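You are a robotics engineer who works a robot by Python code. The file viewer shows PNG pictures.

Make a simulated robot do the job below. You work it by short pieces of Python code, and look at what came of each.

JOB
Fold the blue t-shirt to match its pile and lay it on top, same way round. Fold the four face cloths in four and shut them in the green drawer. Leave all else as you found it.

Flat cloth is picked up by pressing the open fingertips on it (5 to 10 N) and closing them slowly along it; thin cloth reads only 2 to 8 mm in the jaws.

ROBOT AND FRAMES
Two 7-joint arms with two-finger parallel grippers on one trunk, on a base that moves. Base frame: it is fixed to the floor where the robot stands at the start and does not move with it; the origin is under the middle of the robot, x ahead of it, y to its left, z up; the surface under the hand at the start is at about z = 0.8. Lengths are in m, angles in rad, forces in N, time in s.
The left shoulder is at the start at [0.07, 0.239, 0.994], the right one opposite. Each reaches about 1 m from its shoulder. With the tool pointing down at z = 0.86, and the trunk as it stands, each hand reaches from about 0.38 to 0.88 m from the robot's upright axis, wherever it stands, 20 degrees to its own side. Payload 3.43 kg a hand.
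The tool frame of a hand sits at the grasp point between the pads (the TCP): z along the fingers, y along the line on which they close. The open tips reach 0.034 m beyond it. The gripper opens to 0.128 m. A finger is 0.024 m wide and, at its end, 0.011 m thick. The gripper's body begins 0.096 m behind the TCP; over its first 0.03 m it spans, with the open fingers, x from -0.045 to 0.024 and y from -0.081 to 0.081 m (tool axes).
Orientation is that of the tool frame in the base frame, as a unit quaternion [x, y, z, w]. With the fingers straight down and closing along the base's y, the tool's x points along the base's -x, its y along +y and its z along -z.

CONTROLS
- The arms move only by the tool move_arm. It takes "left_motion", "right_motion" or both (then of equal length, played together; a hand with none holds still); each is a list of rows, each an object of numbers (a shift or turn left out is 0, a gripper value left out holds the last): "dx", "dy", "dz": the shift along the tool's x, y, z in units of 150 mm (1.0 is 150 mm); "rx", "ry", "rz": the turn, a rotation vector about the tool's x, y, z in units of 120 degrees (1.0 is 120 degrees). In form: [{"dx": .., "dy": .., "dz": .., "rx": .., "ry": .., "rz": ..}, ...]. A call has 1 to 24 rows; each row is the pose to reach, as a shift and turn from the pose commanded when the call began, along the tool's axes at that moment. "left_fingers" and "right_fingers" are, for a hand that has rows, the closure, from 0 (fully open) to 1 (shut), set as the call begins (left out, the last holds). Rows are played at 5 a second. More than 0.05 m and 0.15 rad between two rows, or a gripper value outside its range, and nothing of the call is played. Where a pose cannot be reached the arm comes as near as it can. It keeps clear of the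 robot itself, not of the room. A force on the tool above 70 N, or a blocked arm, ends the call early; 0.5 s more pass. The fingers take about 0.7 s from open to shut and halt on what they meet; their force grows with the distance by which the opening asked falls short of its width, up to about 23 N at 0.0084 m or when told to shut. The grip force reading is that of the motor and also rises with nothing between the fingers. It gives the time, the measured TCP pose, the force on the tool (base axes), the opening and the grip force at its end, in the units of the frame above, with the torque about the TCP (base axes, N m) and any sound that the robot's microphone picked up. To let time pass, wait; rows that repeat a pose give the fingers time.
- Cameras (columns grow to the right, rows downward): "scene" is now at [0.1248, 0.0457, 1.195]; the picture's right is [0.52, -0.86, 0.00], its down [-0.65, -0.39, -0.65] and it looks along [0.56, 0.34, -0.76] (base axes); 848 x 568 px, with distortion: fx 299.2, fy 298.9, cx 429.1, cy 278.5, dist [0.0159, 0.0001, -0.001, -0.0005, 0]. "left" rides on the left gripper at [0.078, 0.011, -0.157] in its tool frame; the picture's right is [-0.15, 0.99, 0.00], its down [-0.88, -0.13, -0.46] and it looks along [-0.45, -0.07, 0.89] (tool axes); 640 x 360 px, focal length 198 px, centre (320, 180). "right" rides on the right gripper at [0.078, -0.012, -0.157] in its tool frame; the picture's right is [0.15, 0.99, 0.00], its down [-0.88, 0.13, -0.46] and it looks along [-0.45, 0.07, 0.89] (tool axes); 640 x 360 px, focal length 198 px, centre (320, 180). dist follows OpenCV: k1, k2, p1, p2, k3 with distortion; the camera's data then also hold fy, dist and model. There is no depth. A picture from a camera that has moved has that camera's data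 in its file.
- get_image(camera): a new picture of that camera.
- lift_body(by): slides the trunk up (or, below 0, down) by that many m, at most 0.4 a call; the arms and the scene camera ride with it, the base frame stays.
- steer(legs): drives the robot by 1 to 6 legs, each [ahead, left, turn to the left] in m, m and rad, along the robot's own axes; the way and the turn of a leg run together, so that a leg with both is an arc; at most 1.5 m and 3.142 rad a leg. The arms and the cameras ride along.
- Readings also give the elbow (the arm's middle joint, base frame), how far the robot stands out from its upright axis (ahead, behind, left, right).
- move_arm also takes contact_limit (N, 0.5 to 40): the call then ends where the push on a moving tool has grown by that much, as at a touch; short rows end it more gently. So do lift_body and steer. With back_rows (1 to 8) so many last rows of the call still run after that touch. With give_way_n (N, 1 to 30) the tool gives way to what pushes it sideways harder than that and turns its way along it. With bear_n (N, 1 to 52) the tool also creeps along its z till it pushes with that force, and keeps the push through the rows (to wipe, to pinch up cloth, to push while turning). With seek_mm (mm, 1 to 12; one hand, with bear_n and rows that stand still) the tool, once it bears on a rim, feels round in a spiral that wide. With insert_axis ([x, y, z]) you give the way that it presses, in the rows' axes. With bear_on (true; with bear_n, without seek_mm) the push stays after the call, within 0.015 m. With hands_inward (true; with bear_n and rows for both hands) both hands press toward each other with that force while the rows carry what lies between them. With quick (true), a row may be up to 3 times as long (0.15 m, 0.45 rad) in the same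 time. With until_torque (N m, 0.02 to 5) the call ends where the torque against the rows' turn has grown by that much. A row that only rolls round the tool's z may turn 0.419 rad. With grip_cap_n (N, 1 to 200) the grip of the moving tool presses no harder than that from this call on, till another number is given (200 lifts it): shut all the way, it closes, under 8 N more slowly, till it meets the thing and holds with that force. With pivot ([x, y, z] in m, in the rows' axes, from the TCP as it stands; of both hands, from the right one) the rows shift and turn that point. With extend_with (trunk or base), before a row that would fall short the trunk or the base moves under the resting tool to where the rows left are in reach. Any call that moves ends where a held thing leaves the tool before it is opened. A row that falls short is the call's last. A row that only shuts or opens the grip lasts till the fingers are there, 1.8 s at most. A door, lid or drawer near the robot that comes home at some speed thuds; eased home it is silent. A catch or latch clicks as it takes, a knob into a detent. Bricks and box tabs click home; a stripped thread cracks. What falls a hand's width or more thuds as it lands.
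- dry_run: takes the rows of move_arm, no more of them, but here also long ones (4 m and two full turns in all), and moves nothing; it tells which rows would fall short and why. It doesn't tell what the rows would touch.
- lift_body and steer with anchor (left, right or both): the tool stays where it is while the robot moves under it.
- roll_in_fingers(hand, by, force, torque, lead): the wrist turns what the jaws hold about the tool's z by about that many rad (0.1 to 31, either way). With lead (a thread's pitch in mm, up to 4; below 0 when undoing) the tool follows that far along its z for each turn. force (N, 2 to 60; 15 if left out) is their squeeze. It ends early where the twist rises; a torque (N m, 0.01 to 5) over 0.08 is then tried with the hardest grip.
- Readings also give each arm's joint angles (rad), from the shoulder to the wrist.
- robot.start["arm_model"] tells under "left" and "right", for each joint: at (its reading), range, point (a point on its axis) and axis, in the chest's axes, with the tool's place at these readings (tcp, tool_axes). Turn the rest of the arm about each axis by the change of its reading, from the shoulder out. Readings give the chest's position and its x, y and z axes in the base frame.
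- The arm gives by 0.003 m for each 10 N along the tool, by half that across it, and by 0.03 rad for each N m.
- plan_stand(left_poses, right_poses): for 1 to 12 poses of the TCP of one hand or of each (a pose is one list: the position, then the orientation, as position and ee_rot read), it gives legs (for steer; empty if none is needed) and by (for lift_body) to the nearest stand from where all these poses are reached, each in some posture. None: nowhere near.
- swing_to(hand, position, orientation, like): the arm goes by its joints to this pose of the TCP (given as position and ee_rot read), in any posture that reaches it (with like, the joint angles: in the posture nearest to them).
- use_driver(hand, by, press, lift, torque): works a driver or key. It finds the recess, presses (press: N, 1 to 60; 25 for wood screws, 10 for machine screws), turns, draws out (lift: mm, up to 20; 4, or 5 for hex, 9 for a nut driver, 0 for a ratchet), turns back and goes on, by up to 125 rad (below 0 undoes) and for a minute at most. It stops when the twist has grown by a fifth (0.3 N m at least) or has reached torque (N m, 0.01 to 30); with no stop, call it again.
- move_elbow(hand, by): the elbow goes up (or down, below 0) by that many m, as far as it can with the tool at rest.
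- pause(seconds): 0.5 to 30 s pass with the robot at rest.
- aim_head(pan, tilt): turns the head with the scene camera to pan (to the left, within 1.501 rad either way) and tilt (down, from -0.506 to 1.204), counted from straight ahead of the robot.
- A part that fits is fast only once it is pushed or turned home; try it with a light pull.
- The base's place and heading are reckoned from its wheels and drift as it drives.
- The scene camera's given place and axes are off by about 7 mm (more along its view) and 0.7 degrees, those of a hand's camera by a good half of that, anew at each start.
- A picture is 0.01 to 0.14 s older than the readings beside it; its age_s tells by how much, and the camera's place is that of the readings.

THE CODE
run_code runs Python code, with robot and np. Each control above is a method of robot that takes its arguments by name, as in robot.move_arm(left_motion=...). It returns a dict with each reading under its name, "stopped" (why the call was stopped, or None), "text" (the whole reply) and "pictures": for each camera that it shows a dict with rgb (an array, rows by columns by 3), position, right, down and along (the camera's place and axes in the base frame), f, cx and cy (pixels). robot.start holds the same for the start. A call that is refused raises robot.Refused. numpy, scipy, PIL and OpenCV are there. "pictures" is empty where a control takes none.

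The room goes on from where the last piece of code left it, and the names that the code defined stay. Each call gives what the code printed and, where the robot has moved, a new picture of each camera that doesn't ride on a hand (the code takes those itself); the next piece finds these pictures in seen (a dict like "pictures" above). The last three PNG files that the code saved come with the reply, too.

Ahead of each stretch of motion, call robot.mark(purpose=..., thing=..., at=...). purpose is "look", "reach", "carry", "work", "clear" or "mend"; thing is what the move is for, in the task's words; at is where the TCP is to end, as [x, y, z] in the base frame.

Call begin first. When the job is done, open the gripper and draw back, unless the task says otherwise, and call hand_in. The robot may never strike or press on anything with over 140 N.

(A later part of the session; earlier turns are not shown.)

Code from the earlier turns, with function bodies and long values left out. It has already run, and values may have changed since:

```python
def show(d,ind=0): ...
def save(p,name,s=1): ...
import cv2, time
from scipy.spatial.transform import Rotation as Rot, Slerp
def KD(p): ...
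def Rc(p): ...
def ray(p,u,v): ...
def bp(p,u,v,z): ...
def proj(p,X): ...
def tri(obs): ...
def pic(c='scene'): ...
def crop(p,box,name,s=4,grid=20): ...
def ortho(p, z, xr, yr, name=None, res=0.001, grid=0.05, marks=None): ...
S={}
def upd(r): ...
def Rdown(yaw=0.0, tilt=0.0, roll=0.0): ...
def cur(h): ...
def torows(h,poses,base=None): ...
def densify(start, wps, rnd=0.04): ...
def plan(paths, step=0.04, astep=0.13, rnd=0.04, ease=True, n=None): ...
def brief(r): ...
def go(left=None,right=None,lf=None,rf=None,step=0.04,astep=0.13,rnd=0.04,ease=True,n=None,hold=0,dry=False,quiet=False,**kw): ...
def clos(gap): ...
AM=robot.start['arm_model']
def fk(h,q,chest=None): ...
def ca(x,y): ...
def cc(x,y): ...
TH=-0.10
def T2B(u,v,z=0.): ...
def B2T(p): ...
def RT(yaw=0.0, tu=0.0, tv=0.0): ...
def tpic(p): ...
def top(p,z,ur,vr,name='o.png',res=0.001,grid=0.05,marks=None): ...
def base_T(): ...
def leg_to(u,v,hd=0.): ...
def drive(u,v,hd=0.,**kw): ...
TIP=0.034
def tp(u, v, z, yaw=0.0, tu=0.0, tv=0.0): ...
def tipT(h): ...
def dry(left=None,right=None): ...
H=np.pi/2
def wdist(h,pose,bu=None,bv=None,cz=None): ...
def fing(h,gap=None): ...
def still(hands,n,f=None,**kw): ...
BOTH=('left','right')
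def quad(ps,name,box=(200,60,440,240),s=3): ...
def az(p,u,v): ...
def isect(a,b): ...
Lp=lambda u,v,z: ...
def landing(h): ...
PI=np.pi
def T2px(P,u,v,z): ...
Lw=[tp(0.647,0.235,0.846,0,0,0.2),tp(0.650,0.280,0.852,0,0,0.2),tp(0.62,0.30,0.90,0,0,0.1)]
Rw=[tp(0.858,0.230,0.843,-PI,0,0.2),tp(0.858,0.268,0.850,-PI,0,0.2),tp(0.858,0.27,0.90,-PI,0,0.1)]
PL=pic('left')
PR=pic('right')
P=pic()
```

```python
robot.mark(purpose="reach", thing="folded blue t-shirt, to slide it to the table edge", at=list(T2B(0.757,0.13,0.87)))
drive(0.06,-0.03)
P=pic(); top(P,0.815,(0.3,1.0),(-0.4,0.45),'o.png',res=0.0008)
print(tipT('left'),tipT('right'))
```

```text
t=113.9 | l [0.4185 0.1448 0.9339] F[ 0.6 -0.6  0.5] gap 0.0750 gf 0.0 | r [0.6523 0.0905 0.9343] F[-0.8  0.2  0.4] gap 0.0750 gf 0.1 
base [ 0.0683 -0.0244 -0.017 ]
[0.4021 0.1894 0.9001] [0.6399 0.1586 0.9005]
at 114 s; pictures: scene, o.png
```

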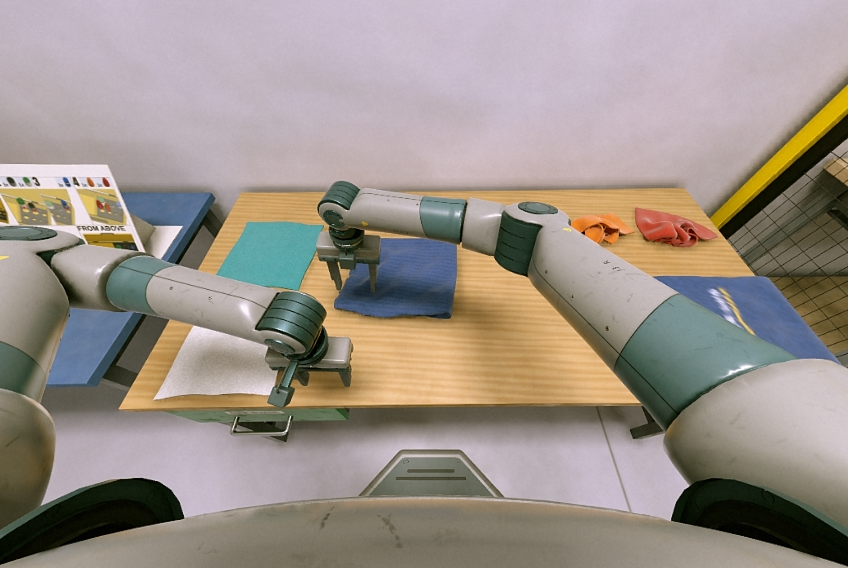

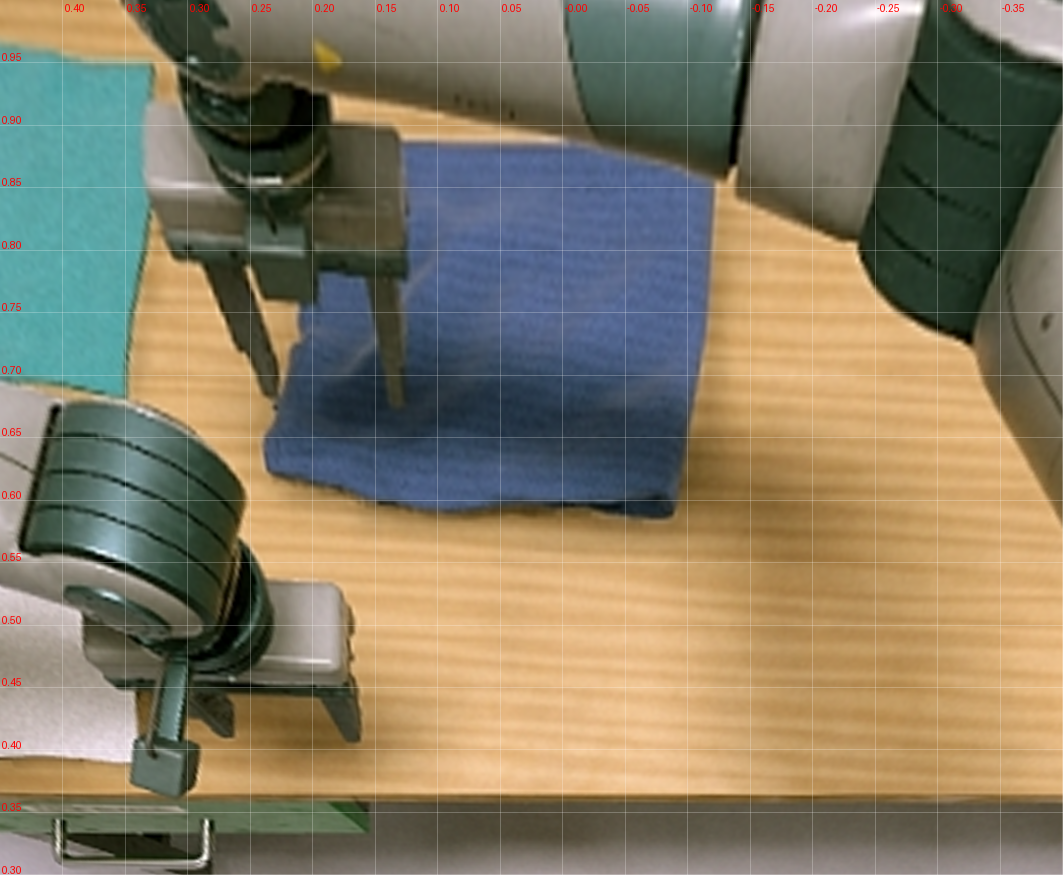

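```python
c0=np.array([0.746,0.060]); f0=1.465; c1=np.array([0.471,-0.15]); f1=PI
def pk(c,f,z):
    d=np.array([np.cos(f),np.sin(f)]); a=c+0.07*d; b=c-0.11*d
    return tp(a[0],a[1],z,f-PI),tp(b[0],b[1],z,f-2*PI)
L0,R0=pk(c0,f0,0.83)
Lw=[tp(0.58,0.21,0.89,-0.9),L0]; Rw=[tp(0.71,-0.03,0.89,-4.1),R0]
def slide(z,n=10):
    Ls=[];Rs=[]
    for t in np.linspace(0,1,n+1)[1:]:
        s=min(1,t/0.8); c=c0+(c1-c0)*np.array([t,min(1,t/0.85)]); a,b=pk(c,f0+(f1-f0)*s,z); Ls.append(a);Rs.append(b)
    return Ls,Rs
Ls,Rs=slide(0.81)
dry(left=Lw+Ls,right=Rw+Rs)
```

```text
every row is in reach
at 114 s; pictures: scene
```

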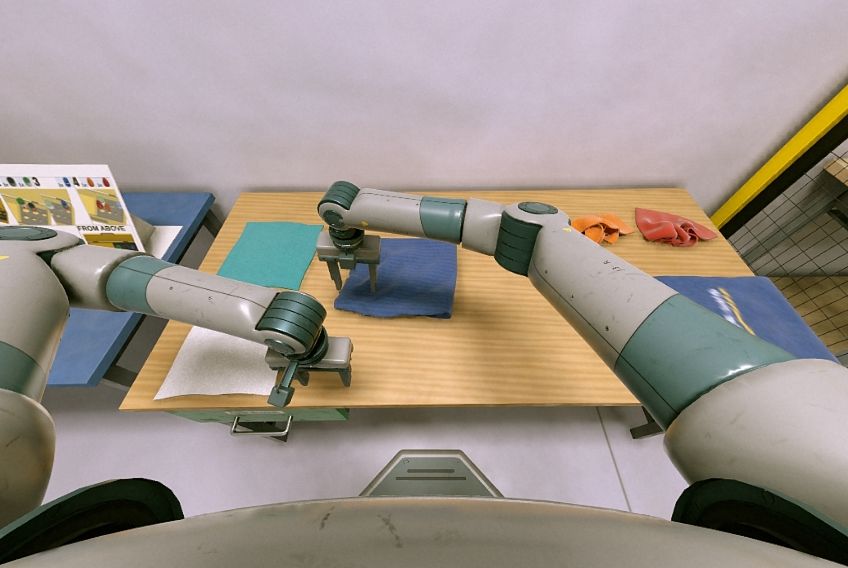

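```python
L0,R0=pk(c0,f0,0.822)
La,Ra=pk(c0,f0,0.86)
r=go(left=[Lw[0],La,L0],right=[Rw[0],Ra,R0],lf=0,rf=0,rnd=0.05)
r=still(BOTH,5,bear_n=4)
print(tipT('left'),tipT('right'))
PL=pic('left');PR=pic('right'); quad([PL,PR],'a.png',box=(0,0,640,260),s=1)
P=pic(); top(P,0.815,(0.3,1.0),(-0.4,0.45),'o.png',res=0.0008,marks=landing('left')+landing('right'))
```

```text
t=117.7 | l [0.7628 0.0536 0.8567] F[ 1.1 -1.3 -0.1] gap 0.1281 gf 0.1 | r [ 0.7261 -0.1231  0.856 ] F[-0.4 -0.3  0.8] gap 0.1281 gf 0.1 
   > left joints allow a turn about the tool's z of: [2.094, -3.84]
   > right joints allow a turn about the tool's z of: [0.698, -5.585]
t=119.5 | l [0.7625 0.053  0.8486] F[ 0.  -0.1  0.6] gap 0.1281 gf 0.0 | r [ 0.7256 -0.1232  0.8501] F[-0.1  0.1  1.1] gap 0.1281 gf 0.1 
   > left joints allow a turn about the tool's z of: [2.094, -3.84]
   > right joints allow a turn about the tool's z of: [0.698, -5.585]
[0.7534 0.1288 0.8146] [ 0.7342 -0.0501  0.8161]
at 119 s; pictures: scene, a.png, o.png
```

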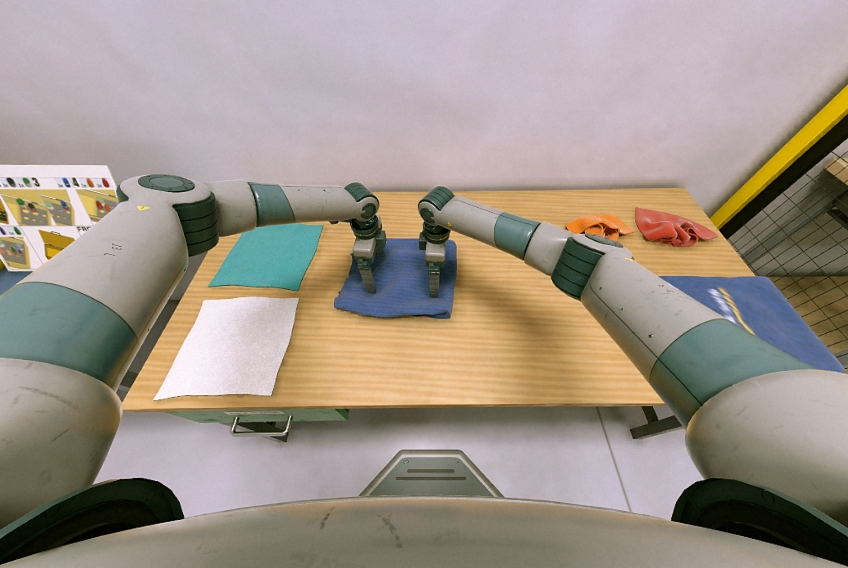

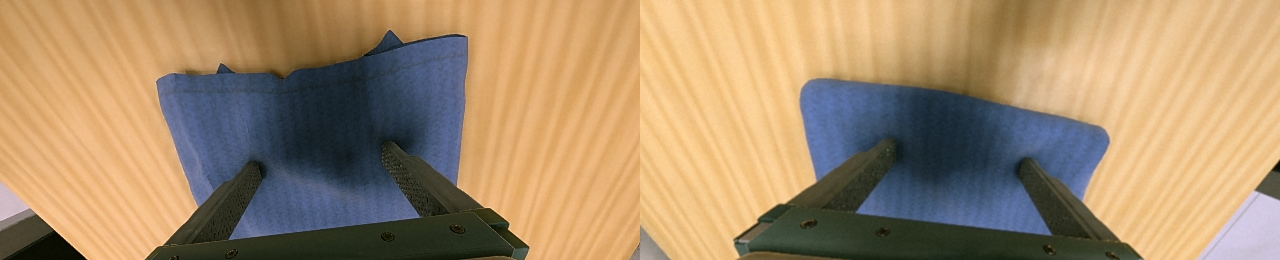

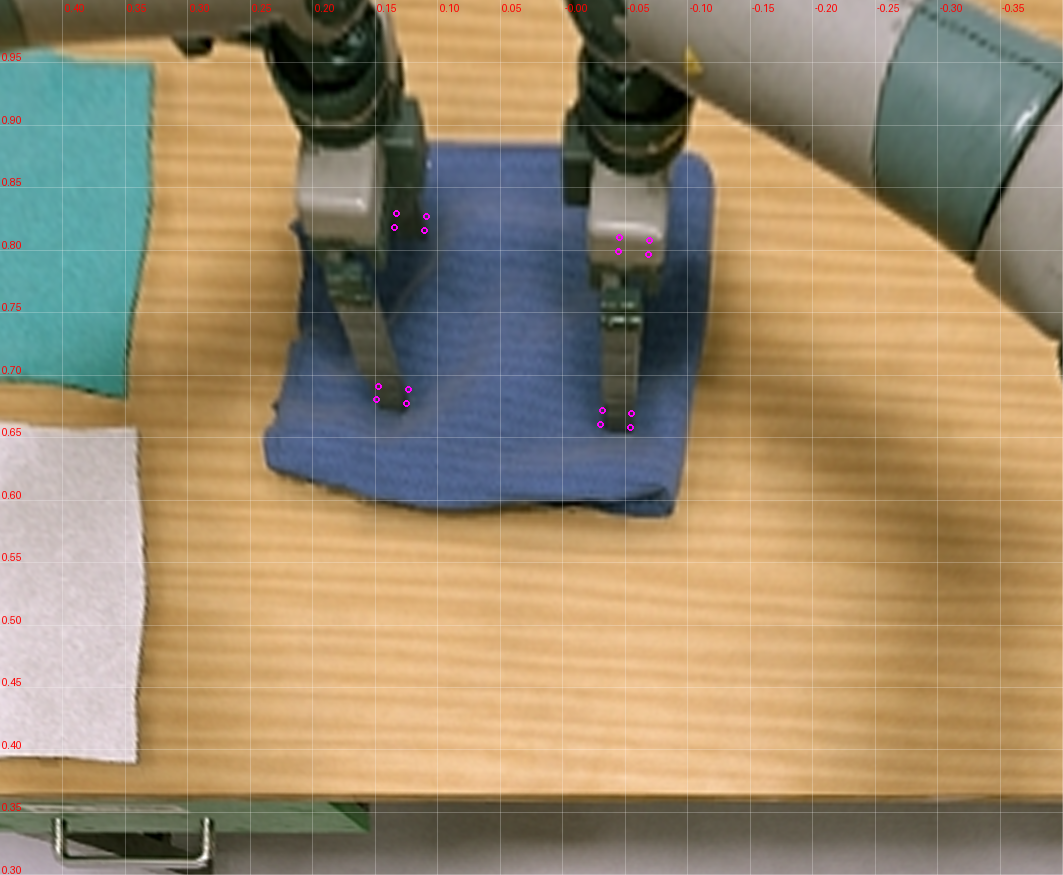

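```python
robot.mark(purpose="work", thing="folded blue t-shirt, slide its open end over the table's edge", at=list(T2B(0.40,-0.15,0.845)))
r=still(BOTH,4,bear_n=5)
def slide_part(i0,i1):
    zl=tipT('left')[2]; zr=tipT('right')[2]
    return slide(zl)[0][i0:i1],slide(zr)[1][i0:i1]
Ls,Rs=slide_part(0,3)
r=go(left=Ls,right=Rs,step=0.022,astep=0.09,bear_n=5)
print(tipT('left'),tipT('right'))
PL=pic('left');PR=pic('right'); quad([PL,PR],'a.png',box=(0,0,640,260),s=1)
P=pic(); top(P,0.815,(0.3,1.0),(-0.4,0.45),'o.png',res=0.0008,marks=landing('left')+landing('right'))
```

```text
t=120.4 | l [0.763  0.0531 0.845 ] F[-1.   0.2  3.1] gap 0.1278 gf 0.1 | r [ 0.7257 -0.1229  0.8482] F[-0.6 -0.1  1.8] gap 0.1281 gf 0.1 
   > left joints allow a turn about the tool's z of: [2.094, -3.84]
   > right joints allow a turn about the tool's z of: [0.698, -5.585]
t=122.6 | l [ 0.6317 -0.0155  0.8437] F[2.7 1.3 5.4] gap 0.1281 gf 0.0 | r [ 0.7037 -0.1806  0.8445] F[0.1 1.4 3.8] gap 0.1281 gf 0.0 
   > left joints allow a turn about the tool's z of: [3.316, -3.665]
   > right joints allow a turn about the tool's z of: [1.047, -5.061]
[0.6302 0.0478 0.8097] [ 0.7183 -0.1093  0.8105]
at 123 s; pictures: scene, a.png, o.png
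```

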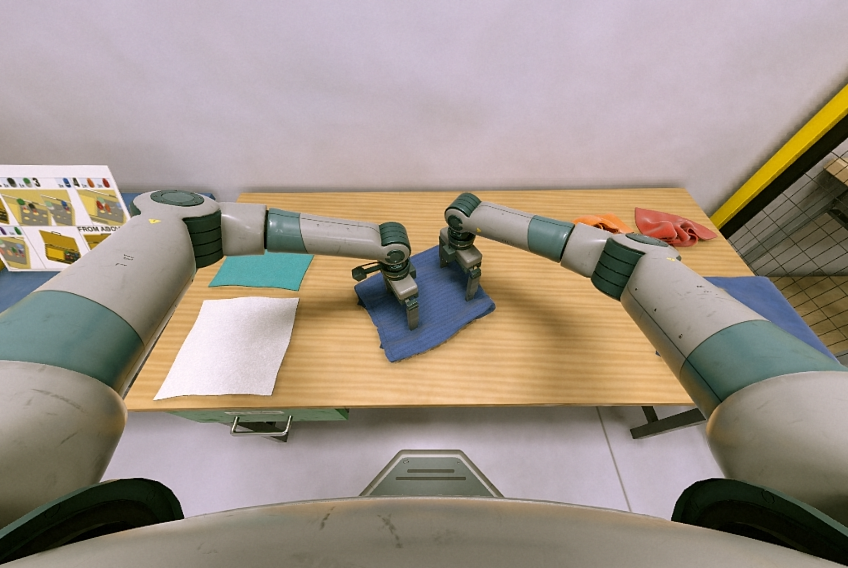

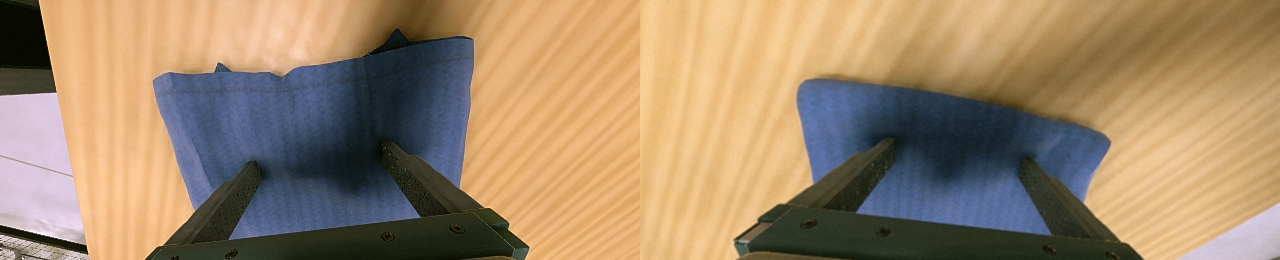

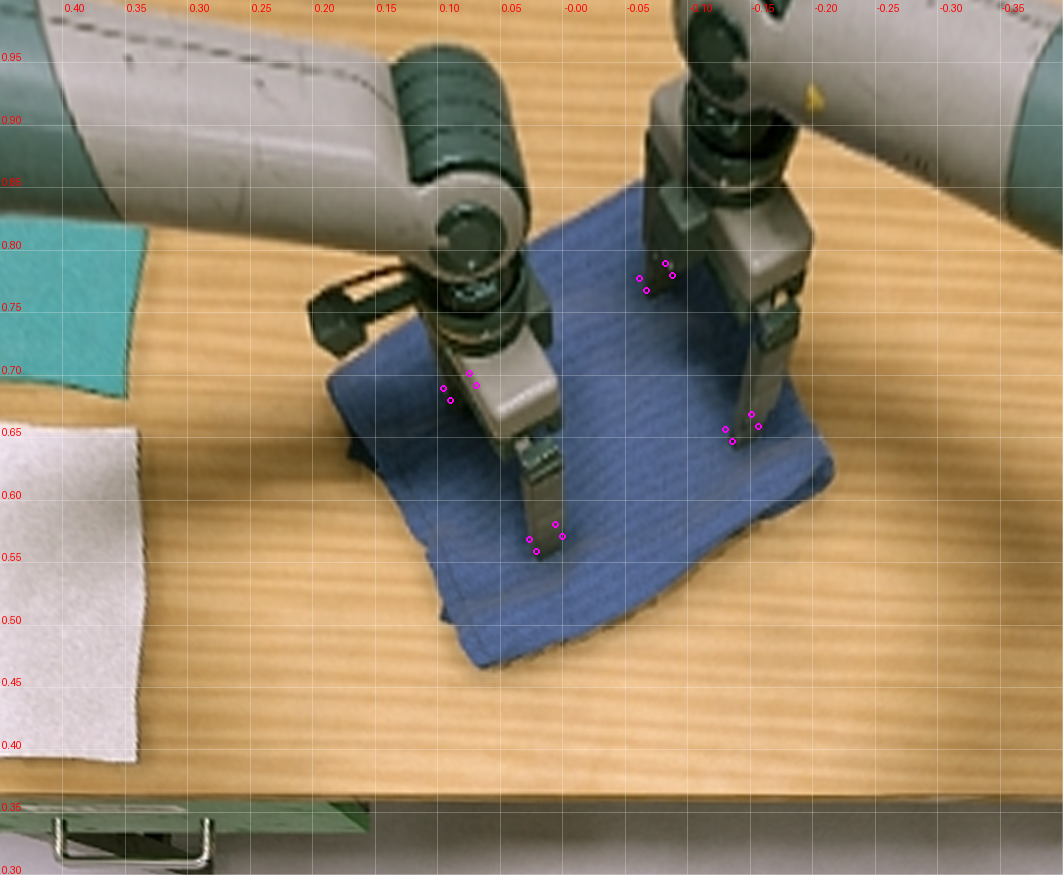

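```python
Ls,Rs=slide_part(3,10)
r=go(left=Ls,right=Rs,step=0.024,astep=0.1,bear_n=5)
print(tipT('left'),tipT('right'))
PL=pic('left');PR=pic('right'); save(PL,'a.png',2)
P=pic(); top(P,0.81,(0.25,0.8),(-0.5,0.2),'o.png',res=0.0007,marks=landing('left')+landing('right'))
```

```text
t=126.2 | l [ 0.3833 -0.1915  0.8437] F[ 3.4 -0.1  4.7] gap 0.1281 gf 0.1 | r [ 0.5641 -0.2098  0.8437] F[ 1.3 -0.2  5.5] gap 0.1278 gf 0.0 
   > left joints allow a turn about the tool's z of: [5.236, -1.571]
   > right joints allow a turn about the tool's z of: [2.269, -4.538]
[ 0.4004 -0.1523  0.8097] [ 0.5824 -0.1524  0.8097]
at 127 s; pictures: scene, a.png, o.png
```

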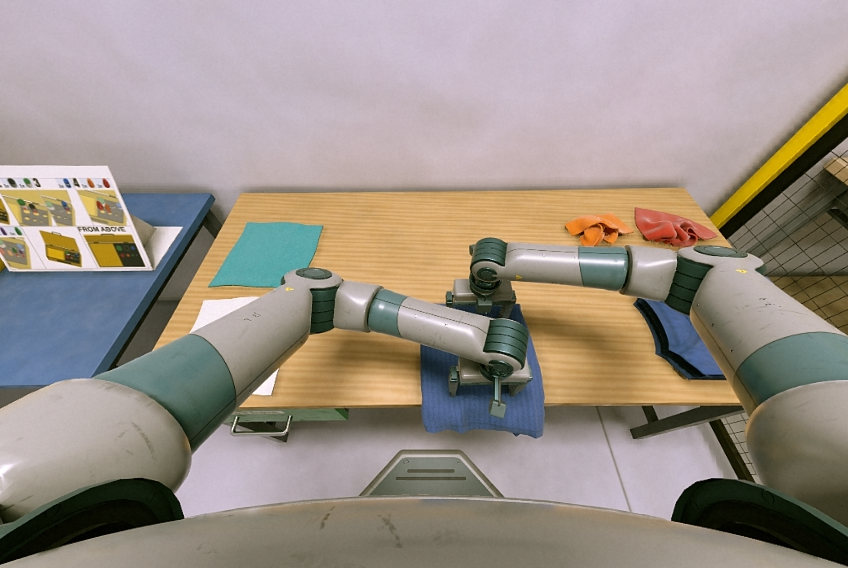

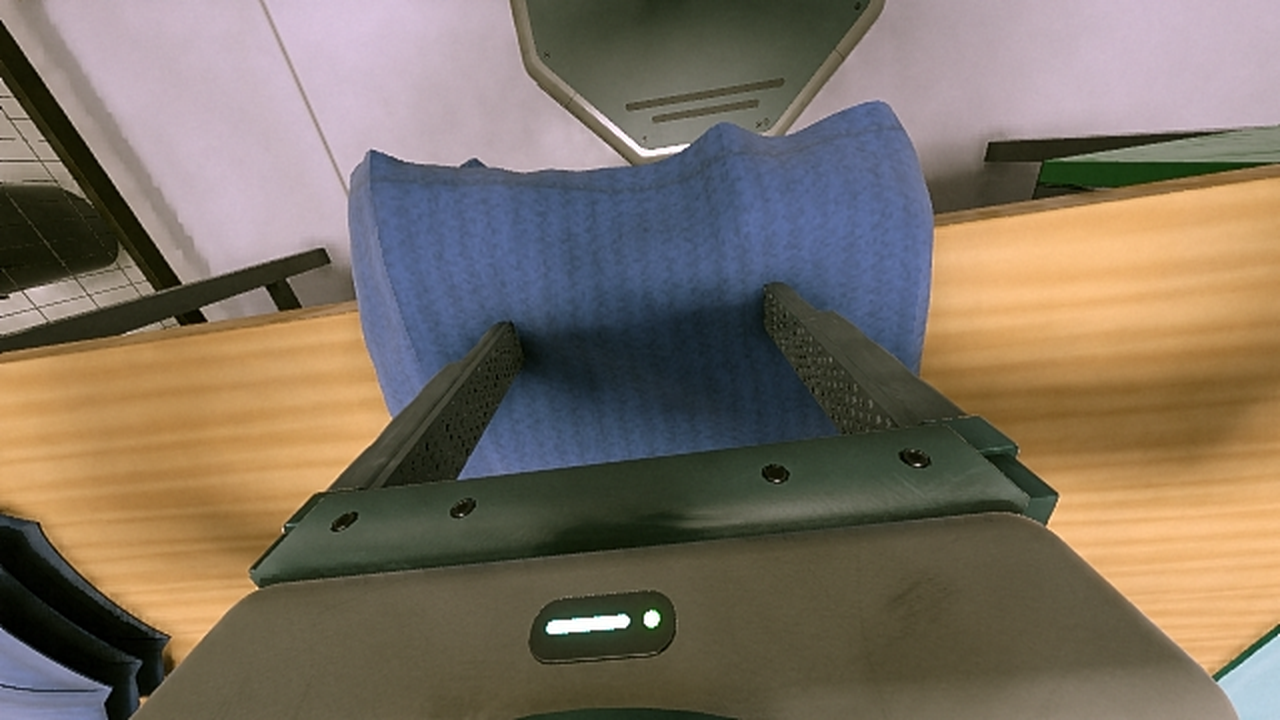

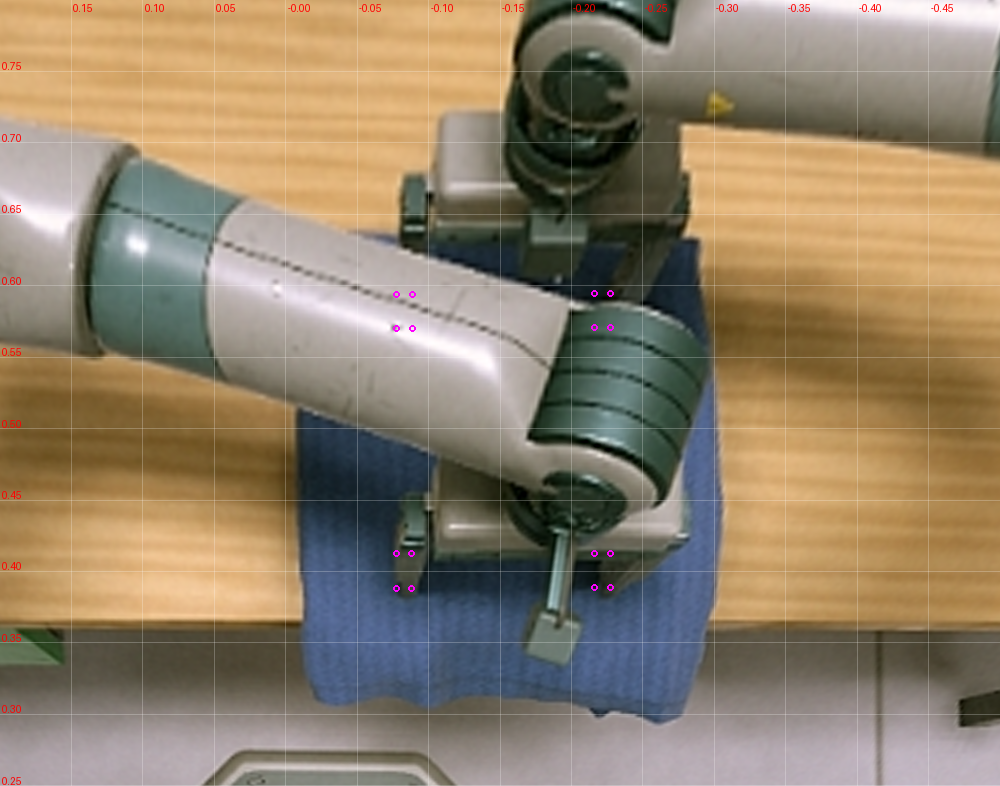

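```python
robot.mark(purpose="clear", thing="folded blue t-shirt", at=list(T2B(0.40,-0.15,0.91)))
r=go(left=[tp(0.40,-0.152,0.84,0),tp(0.42,-0.12,0.89,0)],right=[tp(0.582,-0.152,0.84,-PI),tp(0.59,-0.20,0.89,-PI)],step=0.025)
robot.mark(purpose="reach", thing="folded blue t-shirt, its overhanging end", at=list(T2B(0.25,-0.05,0.79)))
drive(-0.22,-0.15)
P=pic(); top(P,0.81,(0.25,0.8),(-0.5,0.2),'o.png',res=0.0007)
print(tipT('left'),tipT('right'),S['left_joint angles'],S['right_joint angles'])
```

```text
t=129.3 | l [ 0.4051 -0.1592  0.9226] F[-0.2 -0.3 -0.3] gap 0.1281 gf 0.0 | r [ 0.5662 -0.2552  0.9218] F[-0.5  0.1  0.1] gap 0.1281 gf 0.0 
   > left joints allow a turn about the tool's z of: [5.236, -1.222]
   > right joints allow a turn about the tool's z of: [2.094, -4.363]
t=132.2 | l [ 0.1124 -0.2561  0.9225] F[-0.3  0.  -0.2] gap 0.1281 gf 0.0 | r [ 0.2742 -0.3502  0.921 ] F[-0.2  0.2 -0.2] gap 0.1281 gf 0.0 
base [-0.2128 -0.1519  0.002 ]
[ 0.1371 -0.2437  0.8885] [ 0.3076 -0.321   0.887 ] [1.038, 0.072, -1.642, 2.011, 1.045, -1.695, 1.937] [1.134, 0.66, -1.532, 1.929, -1.972, 1.478, 1.272]
at 132 s; pictures: scene, o.png
```

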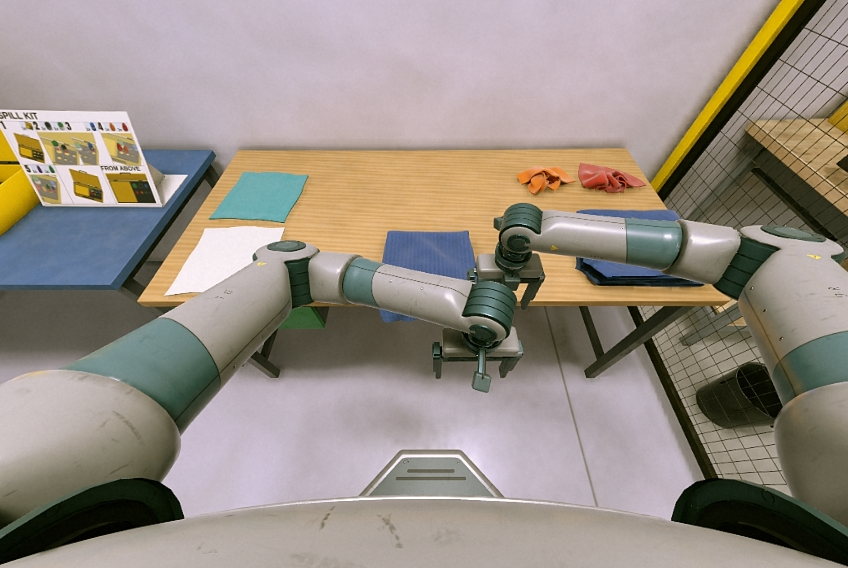

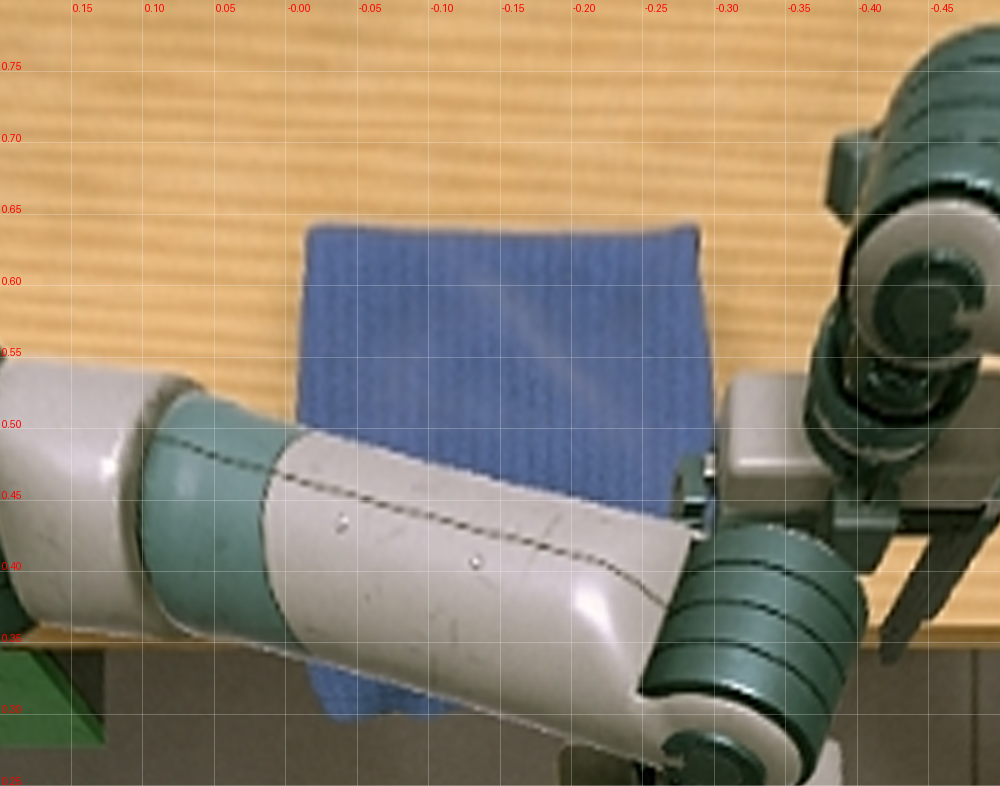

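```python
vl,vr=-0.05,-0.262
Lw=[tp(0.17,-0.10,0.85,-0.6,0.6),tp(0.24,vl,0.785,-H,H)]
Rw=[tp(0.26,-0.33,0.85,-PI-0.6,0.6),tp(0.24,vr,0.785,-3*H,H)]
liftL=[tp(0.365,vl,0.785,-H,H),tp(0.365,vl,0.81,-H,H),tp(0.50,vl,1.0,-H,0.9),tp(0.55,vl,1.17,-H,0.4)]
liftR=[tp(0.365,vr,0.785,-3*H,H),tp(0.365,vr,0.81,-3*H,H),tp(0.50,vr,1.0,-3*H,0.9),tp(0.55,vr,1.17,-3*H,0.4)]
dry(left=Lw+liftL,right=Rw+liftR)
r=go(left=Lw,right=Rw,dry=True)
```

```text
left hand would fall short: row 2, 3, 4 (row 2: joint 3, 6 at its end (1 is at the shoulder); short by 0.08 m and 0.925 rad; another posture of the arm reaches the last pose; with extend_with the robot looks for a place from which the rows are in reach)
right hand would fall short: row 1, 2, 3, 4, 5 (row 1: joint 5 at its end (1 is at the shoulder); short by 0.008 m and 0.087 rad; another posture of the arm reaches the last pose; with extend_with the robot looks for a place from which the rows are in reach)
dry 18 rows: left hand would fall short: row 11, 12, 13, 14, 15, 16, 17, 18 (row 11: joint 3, 6 at its end (1 is at the shoulder); short by 0.005 m and 0.07 rad; another posture of the arm reaches the last pose; with extend_with the robot looks for a place from which the rows are in reach)
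right hand would fall short: row 7, 8, 9, 10, 11, 12, 13, 14, 15, 16, 17, 18 (row 7: joint 5 at its end (1 is at the shoulder); short by 0.005 m and 0.052 rad; another posture of the arm reaches the last pose; with extend_with the robot looks for a place from which the rows are in reach)
at 132 s; pictures: scene
```

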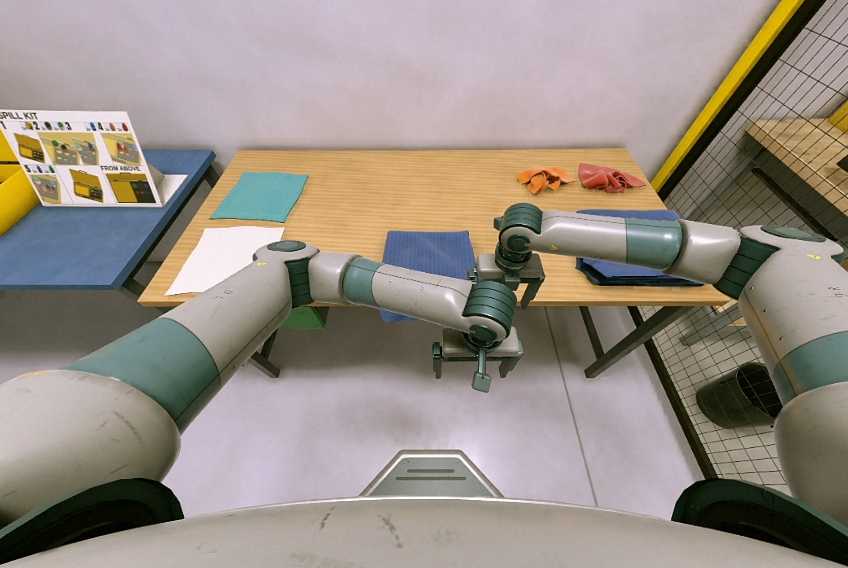

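```python
def _prep(h):
    m=AM[h]; A=np.array(m['axis'],float); A/=np.linalg.norm(A,axis=1)[:,None]
    return A,np.array(m['point'],float),np.array(m['at'],float),np.array(m['tcp'],float),np.array(m['tool_axes'],float).T,np.array(m['range'],float)
MD={h:_prep(h) for h in BOTH}
def rodr(a,t):
    K=np.array([[0,-a[2],a[1]],[a[2],0,-a[0]],[-a[1],a[0],0]]); return np.eye(3)+np.sin(t)*K+(1-np.cos(t))*K@K
def fkj(h,q):
    A,Pt,at,tcp,TA,rg=MD[h]; R=np.eye(3); t=np.zeros(3); ps=np.zeros((7,3)); ax=np.zeros((7,3))
    for i in range(7):
        ps[i]=R@Pt[i]+t; ax[i]=R@A[i]; Ri=rodr(A[i],q[i]-at[i]); t=t+R@(Pt[i]-Ri@Pt[i]); R=R@Ri
    p=R@tcp+t; J=np.vstack([np.cross(ax,p-ps).T,ax.T]); return p,R@TA,J,ps
def inchest(pose,stand):
    bu,bv,hd,cz=stand; Rb=Rot.from_euler('z',TH+hd); o=T2B(bu,bv,cz)+Rb.apply([0.003,0.002,0])
    return Rb.inv().apply(pose[0]-o),(Rb.inv()*pose[1]).as_matrix()
def ik(h,p,R,q0,it=40,null=0.0):
    rg=MD[h][5]; q=np.array(q0,float); mid=rg.mean(1); half=(rg[:,1]-rg[:,0])/2
    for k in range(it):
        pc,Rc_,J,ps=fkj(h,q); e=np.r_[p-pc,cv2.Rodrigues(R@Rc_.T)[0].ravel()]
        if np.linalg.norm(e)<3e-4 and (k>6 or null==0): break
        Ji=J.T@np.linalg.inv(J@J.T+2e-4*np.eye(6)); dq=Ji@e
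        if null and k<it-8:
            x=(q-mid)/half; g=-np.sign(x)*np.maximum(np.abs(x)-0.7,0)**2*10*null; dq=dq+(np.eye(7)-Ji@J)@g
        dq*=min(1,0.4/(np.abs(dq).max()+1e-9)); q=np.clip(q+dq,rg[:,0],rg[:,1])
    pc,Rc_,J,ps=fkj(h,q); e=np.r_[p-pc,cv2.Rodrigues(R@Rc_.T)[0].ravel()]
    return q,np.linalg.norm(e),ps
def margin(h,q): rg=MD[h][5]; return np.minimum(q-rg[:,0],rg[:,1]-q)
def stand_now(): u,v,hd=base_T(); return (u,v,hd,S['chest position'][2])
def sols(h,pose,stand,n=60,seed=0):
    rs=np.random.RandomState(seed); rg=MD[h][5]; p,R=inchest(pose,stand); out=[]
    for i in range(n):
        q,e,ps=ik(h,p,R,rs.uniform(rg[:,0],rg[:,1])*0.8+0.2*rg.mean(1),60,0.5)
        if e<2e-3 and all(np.abs(q-o[0]).max()>0.35 for o in out): out.append((q,margin(h,q).min(),ps[3]))
    return sorted(out,key=lambda o:-o[1])
def track(h,q0,seq,nsub=8,verbose=True):
    # seq: [(pose,stand),...] starting with the pose of q0
    q=np.array(q0,float); worst=9; log=[]
    for (a,sa),(b,sb) in zip(seq[:-1],seq[1:]):
        pa,Ra=inchest(a,sa); pb,Rb=inchest(b,sb); sl=Slerp([0,1],Rot.from_matrix([Ra,Rb]))
        for t in np.linspace(0,1,nsub+1)[1:]:
            q,e,ps=ik(h,pa+(pb-pa)*t,sl(t).as_matrix(),q,20,0.3); m=margin(h,q).min()-(e*10 if e>2e-3 else 0); worst=min(worst,m)
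        log.append((np.round(q,2),round(e,3),round(m,2),np.round(ps[3],2)))
    if verbose:
        for l in log: print('   ',*l)
    return worst,q
gl=tp(0.365,vl,0.80,-H,H); 
for st in[stand_now(),(-0.213,-0.152,0,1.15),(-0.35,-0.152,0,1.2)]:
    print('stand',np.round(st,2))
    for h,v,yaws in(('left',vl,(-H,H)),('right',vr,(-3*H,-H))):
        for y in yaws:
            for q,m,el in sols(h,tp(0.365,v,0.80,y,H),st,25)[:3]: print(h,round(y,2),np.round(q,2),round(m,2),np.round(el,2))
```

```text
stand [-0.21 -0.15  0.    1.35]
left -1.57 [ 0.15  0.35 -1.15  1.45 -1.47 -1.08  0.42] 0.75 [ 0.14  0.36 -0.4 ]
left -1.57 [-0.05  0.21 -0.76  1.45 -1.76 -0.79  0.43] 0.61 [ 0.07  0.31 -0.42]
left -1.57 [ 0.44  0.4  -1.64  1.45 -1.17 -1.42  0.51] 0.59 [ 0.24  0.37 -0.37]
left 1.57 [ 0.21  0.37 -1.25  1.45  1.74  1.16  0.43] 0.77 [ 0.16  0.36 -0.4 ]
left 1.57 [-0.14  0.09 -0.54  1.45  1.14  0.61  0.52] 0.49 [ 0.04  0.26 -0.43]
left 1.57 [-0.18  0.02 -0.43  1.45 -2.17 -0.52 -2.53] 0.42 [ 0.02  0.23 -0.43]
right -4.71 [ 0.15  0.37 -1.14  1.46 -1.47 -1.08  0.42] 0.77 [ 0.14 -0.37 -0.4 ]
right -4.71 [-0.05  0.23 -0.75  1.46 -1.75 -0.78  0.44] 0.63 [ 0.07 -0.32 -0.42]
right -4.71 [ 0.45  0.42 -1.64  1.46 -1.17 -1.42  0.51] 0.59 [ 0.24 -0.39 -0.37]
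right -1.57 [ 0.21  0.39 -1.25  1.46  1.74  1.16  0.43] 0.8 [ 0.16 -0.38 -0.4 ]
right -1.57 [-0.15  0.11 -0.52  1.46  1.14  0.6   0.53] 0.51 [ 0.03 -0.27 -0.43]
right -1.57 [-0.18  0.03 -0.41  1.46 -2.18 -0.51 -2.52] 0.43 [ 0.02 -0.24 -0.43]
stand [-0.21 -0.15  0.    1.15]
left -1.57 [ 0.07  0.39 -0.9   2.1  -1.11 -1.03 -0.29] 0.42 [ 0.12  0.38 -0.4 ]
left -1.57 [ 0.49  0.55 -1.44  2.1  -1.01 -1.46 -0.04] 0.42 [ 0.25  0.43 -0.33]
left -1.57 [-0.22  0.02 -0.43  2.1   2.12  0.51  2.45] 0.42 [ 0.    0.23 -0.42]
left 1.57 [ 0.24  0.48 -1.12  2.1   2.06  1.22 -0.18] 0.42 [ 0.17  0.41 -0.38]
left 1.57 [-0.03  0.3  -0.76  2.1   2.03  0.88 -0.38] 0.42 [ 0.08  0.34 -0.42]
left 1.57 [-0.23  0.01 -0.43  2.1  -1.02 -0.5   2.44] 0.41 [ 0.    0.23 -0.42]
right -4.71 [ 0.49  0.57 -1.44  2.11 -1.01 -1.46 -0.03] 0.41 [ 0.25 -0.45 -0.33]
right -4.71 [ 0.07  0.41 -0.89  2.11 -1.1  -1.02 -0.29] 0.41 [ 0.12 -0.39 -0.4 ]
right -4.71 [-0.22  0.04 -0.42  2.11  2.14  0.51  2.44] 0.41 [ 0.   -0.24 -0.42]
right -1.57 [-0.23  0.03 -0.42  2.11 -0.99 -0.5   2.44] 0.41 [ 0.   -0.24 -0.42]
right -1.57 [ 0.24  0.51 -1.12  2.11  2.07  1.22 -0.17] 0.41 [ 0.17 -0.42 -0.37]
right -1.57 [-0.04  0.32 -0.74  2.11  2.04  0.87 -0.38] 0.41 [ 0.08 -0.35 -0.41]
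stand [-0.35 -0.15  0.    1.2 ]
left -1.57 [ 0.67  0.46 -1.46  1.67 -0.9  -1.26  0.22] 0.75 [ 0.32  0.4  -0.31]
left -1.57 [ 0.29  0.3  -0.85  1.67 -1.1  -0.84 -0.08] 0.7 [ 0.21  0.34 -0.39]
left -1.57 [ 0.98  0.43 -1.92  1.67  2.45  1.51 -2.67] 0.33 [ 0.4   0.39 -0.23]
left 1.57 [ 0.48  0.42 -1.16  1.67  2.14  1.07  0.07] 0.72 [ 0.26  0.38 -0.35]
left 1.57 [ 0.22  0.24 -0.73  1.67  2.01  0.74 -0.16] 0.64 [ 0.18  0.32 -0.4 ]
left 1.57 [ 1.05  0.4  -2.03  1.67 -0.64 -1.56 -2.6 ] 0.4 [ 0.41  0.38 -0.21]
right -4.71 [ 0.68  0.48 -1.46  1.68 -0.9  -1.25  0.23] 0.75 [ 0.32 -0.41 -0.3 ]
right -4.71 [ 0.28  0.32 -0.84  1.68 -1.09 -0.83 -0.09] 0.72 [ 0.2  -0.35 -0.39]
right -4.71 [ 0.98  0.45 -1.92  1.68  2.44  1.5  -2.67] 0.33 [ 0.39 -0.4  -0.23]
right -1.57 [ 0.47  0.44 -1.16  1.68  2.14  1.06  0.08] 0.72 [ 0.26 -0.39 -0.35]
right -1.57 [ 0.21  0.25 -0.71  1.68  2.02  0.72 -0.16] 0.65 [ 0.18 -0.33 -0.41]
right -1.57 [ 1.05  0.42 -2.02  1.68 -0.65 -1.55 -2.61] 0.4 [ 0.41 -0.39 -0.21]
at 132 s; pictures: none, as the robot has not moved
```

```python
def gp(h,cu,cv,z,psi,tu,yaw,hw=0.106):
    s=1 if h=='left' else -1; n=np.array([-np.sin(psi),np.cos(psi)])
    R=Rot.from_euler('z',psi)*RT(yaw,tu); p=T2B(cu+s*hw*n[0],cv+s*hw*n[1],z)
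    return (p-R.apply([0,0,TIP]),R)
def seq_for(h,yaw,st0,stA,stB,stC,tend=-0.7,t0=-0.3):
    cv=-0.156; st1=st0[:3]+(stA[3],)
    return [(gp(h,0.365,cv,0.80,0,H,yaw),st0),(gp(h,0.44,cv,0.92,0,1.2,yaw),st0),(gp(h,0.50,cv,1.05,0,0.7,yaw),st0),(gp(h,0.45,cv,1.17,0,0.3,yaw),st0),
      (gp(h,0.45,cv,1.17,0,0.3,yaw),st0),
      (gp(h,0.50+stA[0]-st0[0]-0.1,stA[1]-0.1,1.17,H/2,0,yaw),stA),(gp(h,0.566,-0.945,1.16,H,t0,yaw),stB),(gp(h,0.566,-0.81,1.0,H,(t0+tend)/2,yaw),tuple((np.array(stB)+stC)/2)),(gp(h,0.566,-0.675,0.88,H,tend,yaw),stC),(gp(h,0.566,-0.60,0.94,H,tend,yaw),stC)]
st0=stand_now(); stB=(0.03,-0.64,0,1.353); stC=stB
best={}
for h,v,yaws in(('left',vl,(-H,H)),('right',vr,(-3*H,-H))):
    for y in yaws:
        sq=seq_for(h,y,st0,stB,stB,stC)
        for q,m,el in sols(h,sq[0][0],st0,20)[:4]:
            w,qe=track(h,q,sq,5,False); print(h,round(y,2),np.round(q,2),'worst',round(w,2),np.round(qe,2))
            if w>best.get(h,(-99,))[0]: best[h]=(w,y,q)
for h in BOTH: print(h,best[h]); track(h,best[h][2],seq_for(h,best[h][1],st0,stB,stB,stC),5)
```

```text
left -1.57 [ 0.15  0.35 -1.15  1.45 -1.47 -1.08  0.42] worst 0.17 [ 1.31  0.81 -1.91  2.19  1.2  -0.57  1.43]
left -1.57 [-0.05  0.21 -0.76  1.45 -1.76 -0.79  0.43] worst -0.24 [ 1.31  0.81 -1.91  2.19  1.2  -0.57  1.43]
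left -1.57 [ 0.44  0.4  -1.64  1.45 -1.17 -1.42  0.51] worst 0.17 [ 1.31  0.81 -1.91  2.19  1.2  -0.57  1.43]
left -1.57 [-0.23 -0.16 -0.17  1.45  0.35  0.37 -2.09] worst -31.15 [-0.11 -0.4  -2.18  0.03 -2.34 -1.4   3.  ]
left 1.57 [ 0.21  0.37 -1.25  1.45  1.74  1.16  0.43] worst -24.76 [ 1.77  0.51 -2.57  2.2  -2.86  0.18 -3.  ]
left 1.57 [-0.14  0.09 -0.54  1.45  1.14  0.61  0.52] worst -24.76 [ 1.77  0.51 -2.57  2.2  -2.86  0.18 -3.  ]
left 1.57 [-0.18  0.02 -0.43  1.45 -2.17 -0.52 -2.53] worst -5.83 [ 1.3   0.81 -1.9   2.19 -1.94  0.58  1.42]
left 1.57 [ 0.66  0.34 -2.02  1.45 -0.93 -1.65 -2.5 ] worst -4.04 [ 1.3   0.81 -1.9   2.19  1.2  -0.57 -1.72]
right -4.71 [ 0.15  0.37 -1.14  1.46 -1.47 -1.08  0.42] worst -0.48 [ 1.32 -0.4  -1.95  0.49  1.31 -1.83 -2.17]
right -4.71 [-0.05  0.23 -0.75  1.46 -1.75 -0.78  0.44] worst -0.48 [ 1.32 -0.4  -1.95  0.49  1.31 -1.83 -2.17]
right -4.71 [ 0.45  0.42 -1.64  1.46 -1.17 -1.42  0.51] worst -0.48 [ 1.32 -0.4  -1.95  0.49  1.31 -1.83 -2.17]
right -4.71 [-0.24 -0.14 -0.16  1.46  0.36  0.36 -2.08] worst -7.86 [ 1.32 -0.4  -1.95  0.49  1.31 -1.83 -2.17]
right -1.57 [ 0.21  0.39 -1.25  1.46  1.74  1.16  0.43] worst -9.35 [ 0.92 -0.4  -0.44  0.6   2.6   2.01 -2.62]
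right -1.57 [-0.15  0.11 -0.52  1.46  1.14  0.6   0.53] worst -9.35 [ 0.92 -0.4  -0.44  0.6   2.6   2.01 -2.62]
right -1.57 [-0.18  0.03 -0.41  1.46 -2.18 -0.51 -2.52] worst -5.69 [ 1.32 -0.4  -1.95  0.49 -1.84  1.83 -2.17]
right -1.57 [ 0.66  0.37 -2.01  1.46 -0.94 -1.64 -2.5 ] worst -23.38 [ 1.39 -0.4  -2.17  0.6   1.53 -1.76 -3.  ]
left (np.float64(0.17087421847061685), -1.5707963267948966, array([ 0.1546,  0.3496, -1.1501,  1.448 , -1.4685, -1.0829,  0.4174]))
    [ 0.33  0.4  -0.97  1.94 -0.55 -1.17 -0.4 ] 0.0 0.57 [ 0.22  0.38 -0.37]
    [ 0.82  0.32 -0.81  1.92  0.31 -1.75 -0.7 ] 0.0 0.25 [ 0.38  0.35 -0.26]
    [ 1.62  0.49 -1.44  1.78  1.36 -1.62 -0.3 ] 0.0 0.39 [0.46 0.41 0.03]
    [ 1.74  0.5  -1.61  1.78  1.44 -1.49 -0.28] 0.0 0.51 [0.45 0.41 0.07]
    [ 1.83  0.24 -1.67  1.75  1.81 -1.49  0.71] 0.0 0.52 [0.48 0.31 0.11]
    [ 1.81 -0.23 -1.63  1.57  1.74 -1.16  1.8 ] 0.0 0.17 [0.47 0.11 0.1 ]
    [ 1.53  0.16 -1.87  2.01  1.21 -0.84  1.97] 0.0 0.5 [ 0.49  0.28 -0.02]
    [ 1.22  0.59 -1.95  2.05  0.96 -0.53  1.66] 0.0 0.46 [ 0.41  0.45 -0.14]
    [ 1.31  0.81 -1.91  2.19  1.2  -0.57  1.43] 0.0 0.32 [ 0.37  0.53 -0.09]
right (np.float64(-0.4822643594931144), -4.71238898038469, array([-0.0546,  0.2309, -0.751 ,  1.4619, -1.7538, -0.7798,  0.4359]))
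    [ 0.1   0.21 -0.6   1.95 -0.54 -0.97 -0.77] 0.0 0.56 [ 0.14 -0.31 -0.42]
    [ 0.62  0.09 -0.46  1.93  0.04 -1.82 -1.1 ] 0.0 0.18 [ 0.34 -0.26 -0.33]
    [ 1.6   0.51 -1.42  1.79  1.35 -1.64 -0.31] 0.0 0.36 [ 0.46 -0.42  0.02]
    [ 1.74  0.52 -1.61  1.79  1.44 -1.5  -0.29] 0.0 0.51 [ 0.45 -0.43  0.06]
    [ 1.79  0.5  -1.72  1.41  1.77 -1.57 -1.46] 0.0 0.44 [ 0.45 -0.42  0.08]
    [ 1.95  0.63 -2.    1.63  1.69 -1.61 -2.22] 0.0 0.4 [ 0.41 -0.47  0.12]
    [ 1.65  0.24 -2.04  1.46  1.52 -1.61 -1.93] 0.0 0.4 [ 0.49 -0.31  0.02]
    [ 1.3  -0.25 -2.05  0.76  1.35 -1.73 -2.05] 0.0 0.15 [ 0.46 -0.11 -0.12]
    [ 1.32 -0.4  -1.95  0.49  1.31 -1.83 -2.17] 0.048 -0.48 [ 0.43 -0.05 -0.11]
at 132 s; pictures: none, as the robot has not moved
```

```python
qL=np.array([0.15,0.35,-1.15,1.45,-1.47,-1.08,0.42])
preL=tp(0.26,vl,0.785,-H,H); preR=tp(0.26,vr,0.785,-3*H,H)
for h,pre in(('left',preL),('right',preR)):
    p,R=inchest(pre,stand_now()); q1,e,ps=ik(h,p,R,np.array([0.2,0.4,-1.3,1.45,-1.4,-1.2,0.42]),60,0.3); print(h,np.round(q1,2),e)
    q0=np.array(S[h+'_joint angles'])
    for t in np.linspace(0,1,9):
        P_,R_,pts=fk(h,q0+(q1-q0)*t); print('  ',np.round(B2T(P_+R_.apply([0,0,TIP])),3),np.round(B2T(pts[5]),2))
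    if h=='left': qLp=q1
    else: qRp=q1
```

```text
left [ 0.09  0.41 -1.35  1.53 -1.5  -1.31  0.44] 5.0895734351719815e-16
   [ 0.135 -0.245  0.89 ] [ 0.14 -0.25  1.16]
   [ 0.194 -0.261  0.853] [ 0.15 -0.24  1.12]
   [ 0.25  -0.254  0.823] [ 0.15 -0.22  1.07]
   [ 0.296 -0.225  0.8  ] [ 0.14 -0.2   1.02]
   [ 0.327 -0.184  0.784] [ 0.13 -0.18  0.97]
   [ 0.338 -0.138  0.776] [ 0.11 -0.16  0.92]
   [ 0.33  -0.097  0.776] [ 0.08 -0.13  0.87]
   [ 0.303 -0.069  0.78 ] [ 0.04 -0.09  0.82]
   [ 0.258 -0.057  0.783] [-0.01 -0.06  0.78]
right [ 0.08  0.43 -1.34  1.54 -1.5  -1.31  0.44] 2.7894008272968645e-16
   [ 0.306 -0.322  0.888] [ 0.31 -0.32  1.16]
   [ 0.277 -0.22   0.85 ] [ 0.29 -0.32  1.1 ]
   [ 0.259 -0.132  0.841] [ 0.27 -0.31  1.05]
   [ 0.258 -0.072  0.851] [ 0.24 -0.3   0.99]
   [ 0.275 -0.045  0.863] [ 0.2  -0.29  0.94]
   [ 0.298 -0.057  0.865] [ 0.16 -0.29  0.89]
   [ 0.313 -0.104  0.85 ] [ 0.11 -0.28  0.85]
   [ 0.304 -0.179  0.82 ] [ 0.05 -0.27  0.81]
   [ 0.258 -0.269  0.783] [-0.01 -0.27  0.78]
at 132 s; pictures: none, as the robot has not moved
```

```python
def swing_check(h,pose,seed):
    p,R=inchest(pose,stand_now()); q1,e,ps=ik(h,p,R,np.array(seed),60,0.3); print(h,np.round(q1,2),round(e,4))
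    q0=np.array(S[h+'_joint angles']); a=cur(h)[0]; b=pose[0]; dev=0
    for t in np.linspace(0,1,9):
        P_,R_,pts=fk(h,q0+(q1-q0)*t); d=b-a; s=np.clip((P_-a)@d/(d@d),0,1); dev=max(dev,np.linalg.norm(P_-a-s*d))
        print('  ',np.round(B2T(P_+R_.apply([0,0,TIP])),3),np.round(B2T(pts[5]),2))
    print('  dev',round(dev,3)); return q1
preL=tp(0.20,0.06,0.80,-H,H); preR=tp(0.20,-0.30,0.80,-3*H,H)
qLp=swing_check('left',preL,[0.0,0.4,-1.1,1.6,-1.4,-1.1,0.42]); qRp=swing_check('right',preR,[0.0,0.3,-0.9,1.6,-1.6,-0.9,0.42])
```

```text
left [-0.15  0.62 -1.15  1.69 -1.65 -1.22  0.54] 0.0
   [ 0.135 -0.245  0.89 ] [ 0.14 -0.25  1.16]
   [ 0.192 -0.257  0.851] [ 0.15 -0.22  1.12]
   [ 0.246 -0.238  0.818] [ 0.15 -0.2   1.07]
   [ 0.289 -0.192  0.791] [ 0.14 -0.17  1.01]
   [ 0.311 -0.129  0.773] [ 0.12 -0.13  0.96]
   [ 0.312 -0.061  0.768] [ 0.08 -0.09  0.91]
   [ 0.292 -0.003  0.773] [ 0.04 -0.05  0.86]
   [0.253 0.036 0.786] [-0.01  0.    0.83]
   [0.199 0.053 0.798] [-0.07  0.05  0.8 ]
  dev 0.154
right [-0.26  0.45 -0.97  1.67 -1.78 -1.07  0.47] 0.0
   [ 0.306 -0.322  0.888] [ 0.31 -0.32  1.16]
   [ 0.273 -0.22   0.849] [ 0.29 -0.32  1.1 ]
   [ 0.25  -0.133  0.84 ] [ 0.26 -0.31  1.04]
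   [ 0.243 -0.075  0.85 ] [ 0.22 -0.3   0.99]
   [ 0.252 -0.054  0.863] [ 0.18 -0.3   0.94]
   [ 0.267 -0.071  0.868] [ 0.13 -0.3   0.89]
   [ 0.272 -0.125  0.856] [ 0.07 -0.3   0.86]
   [ 0.254 -0.208  0.829] [ 0.   -0.3   0.82]
   [ 0.198 -0.307  0.798] [-0.07 -0.31  0.8 ]
  dev 0.226
at 132 s; pictures: none, as the robot has not moved
```

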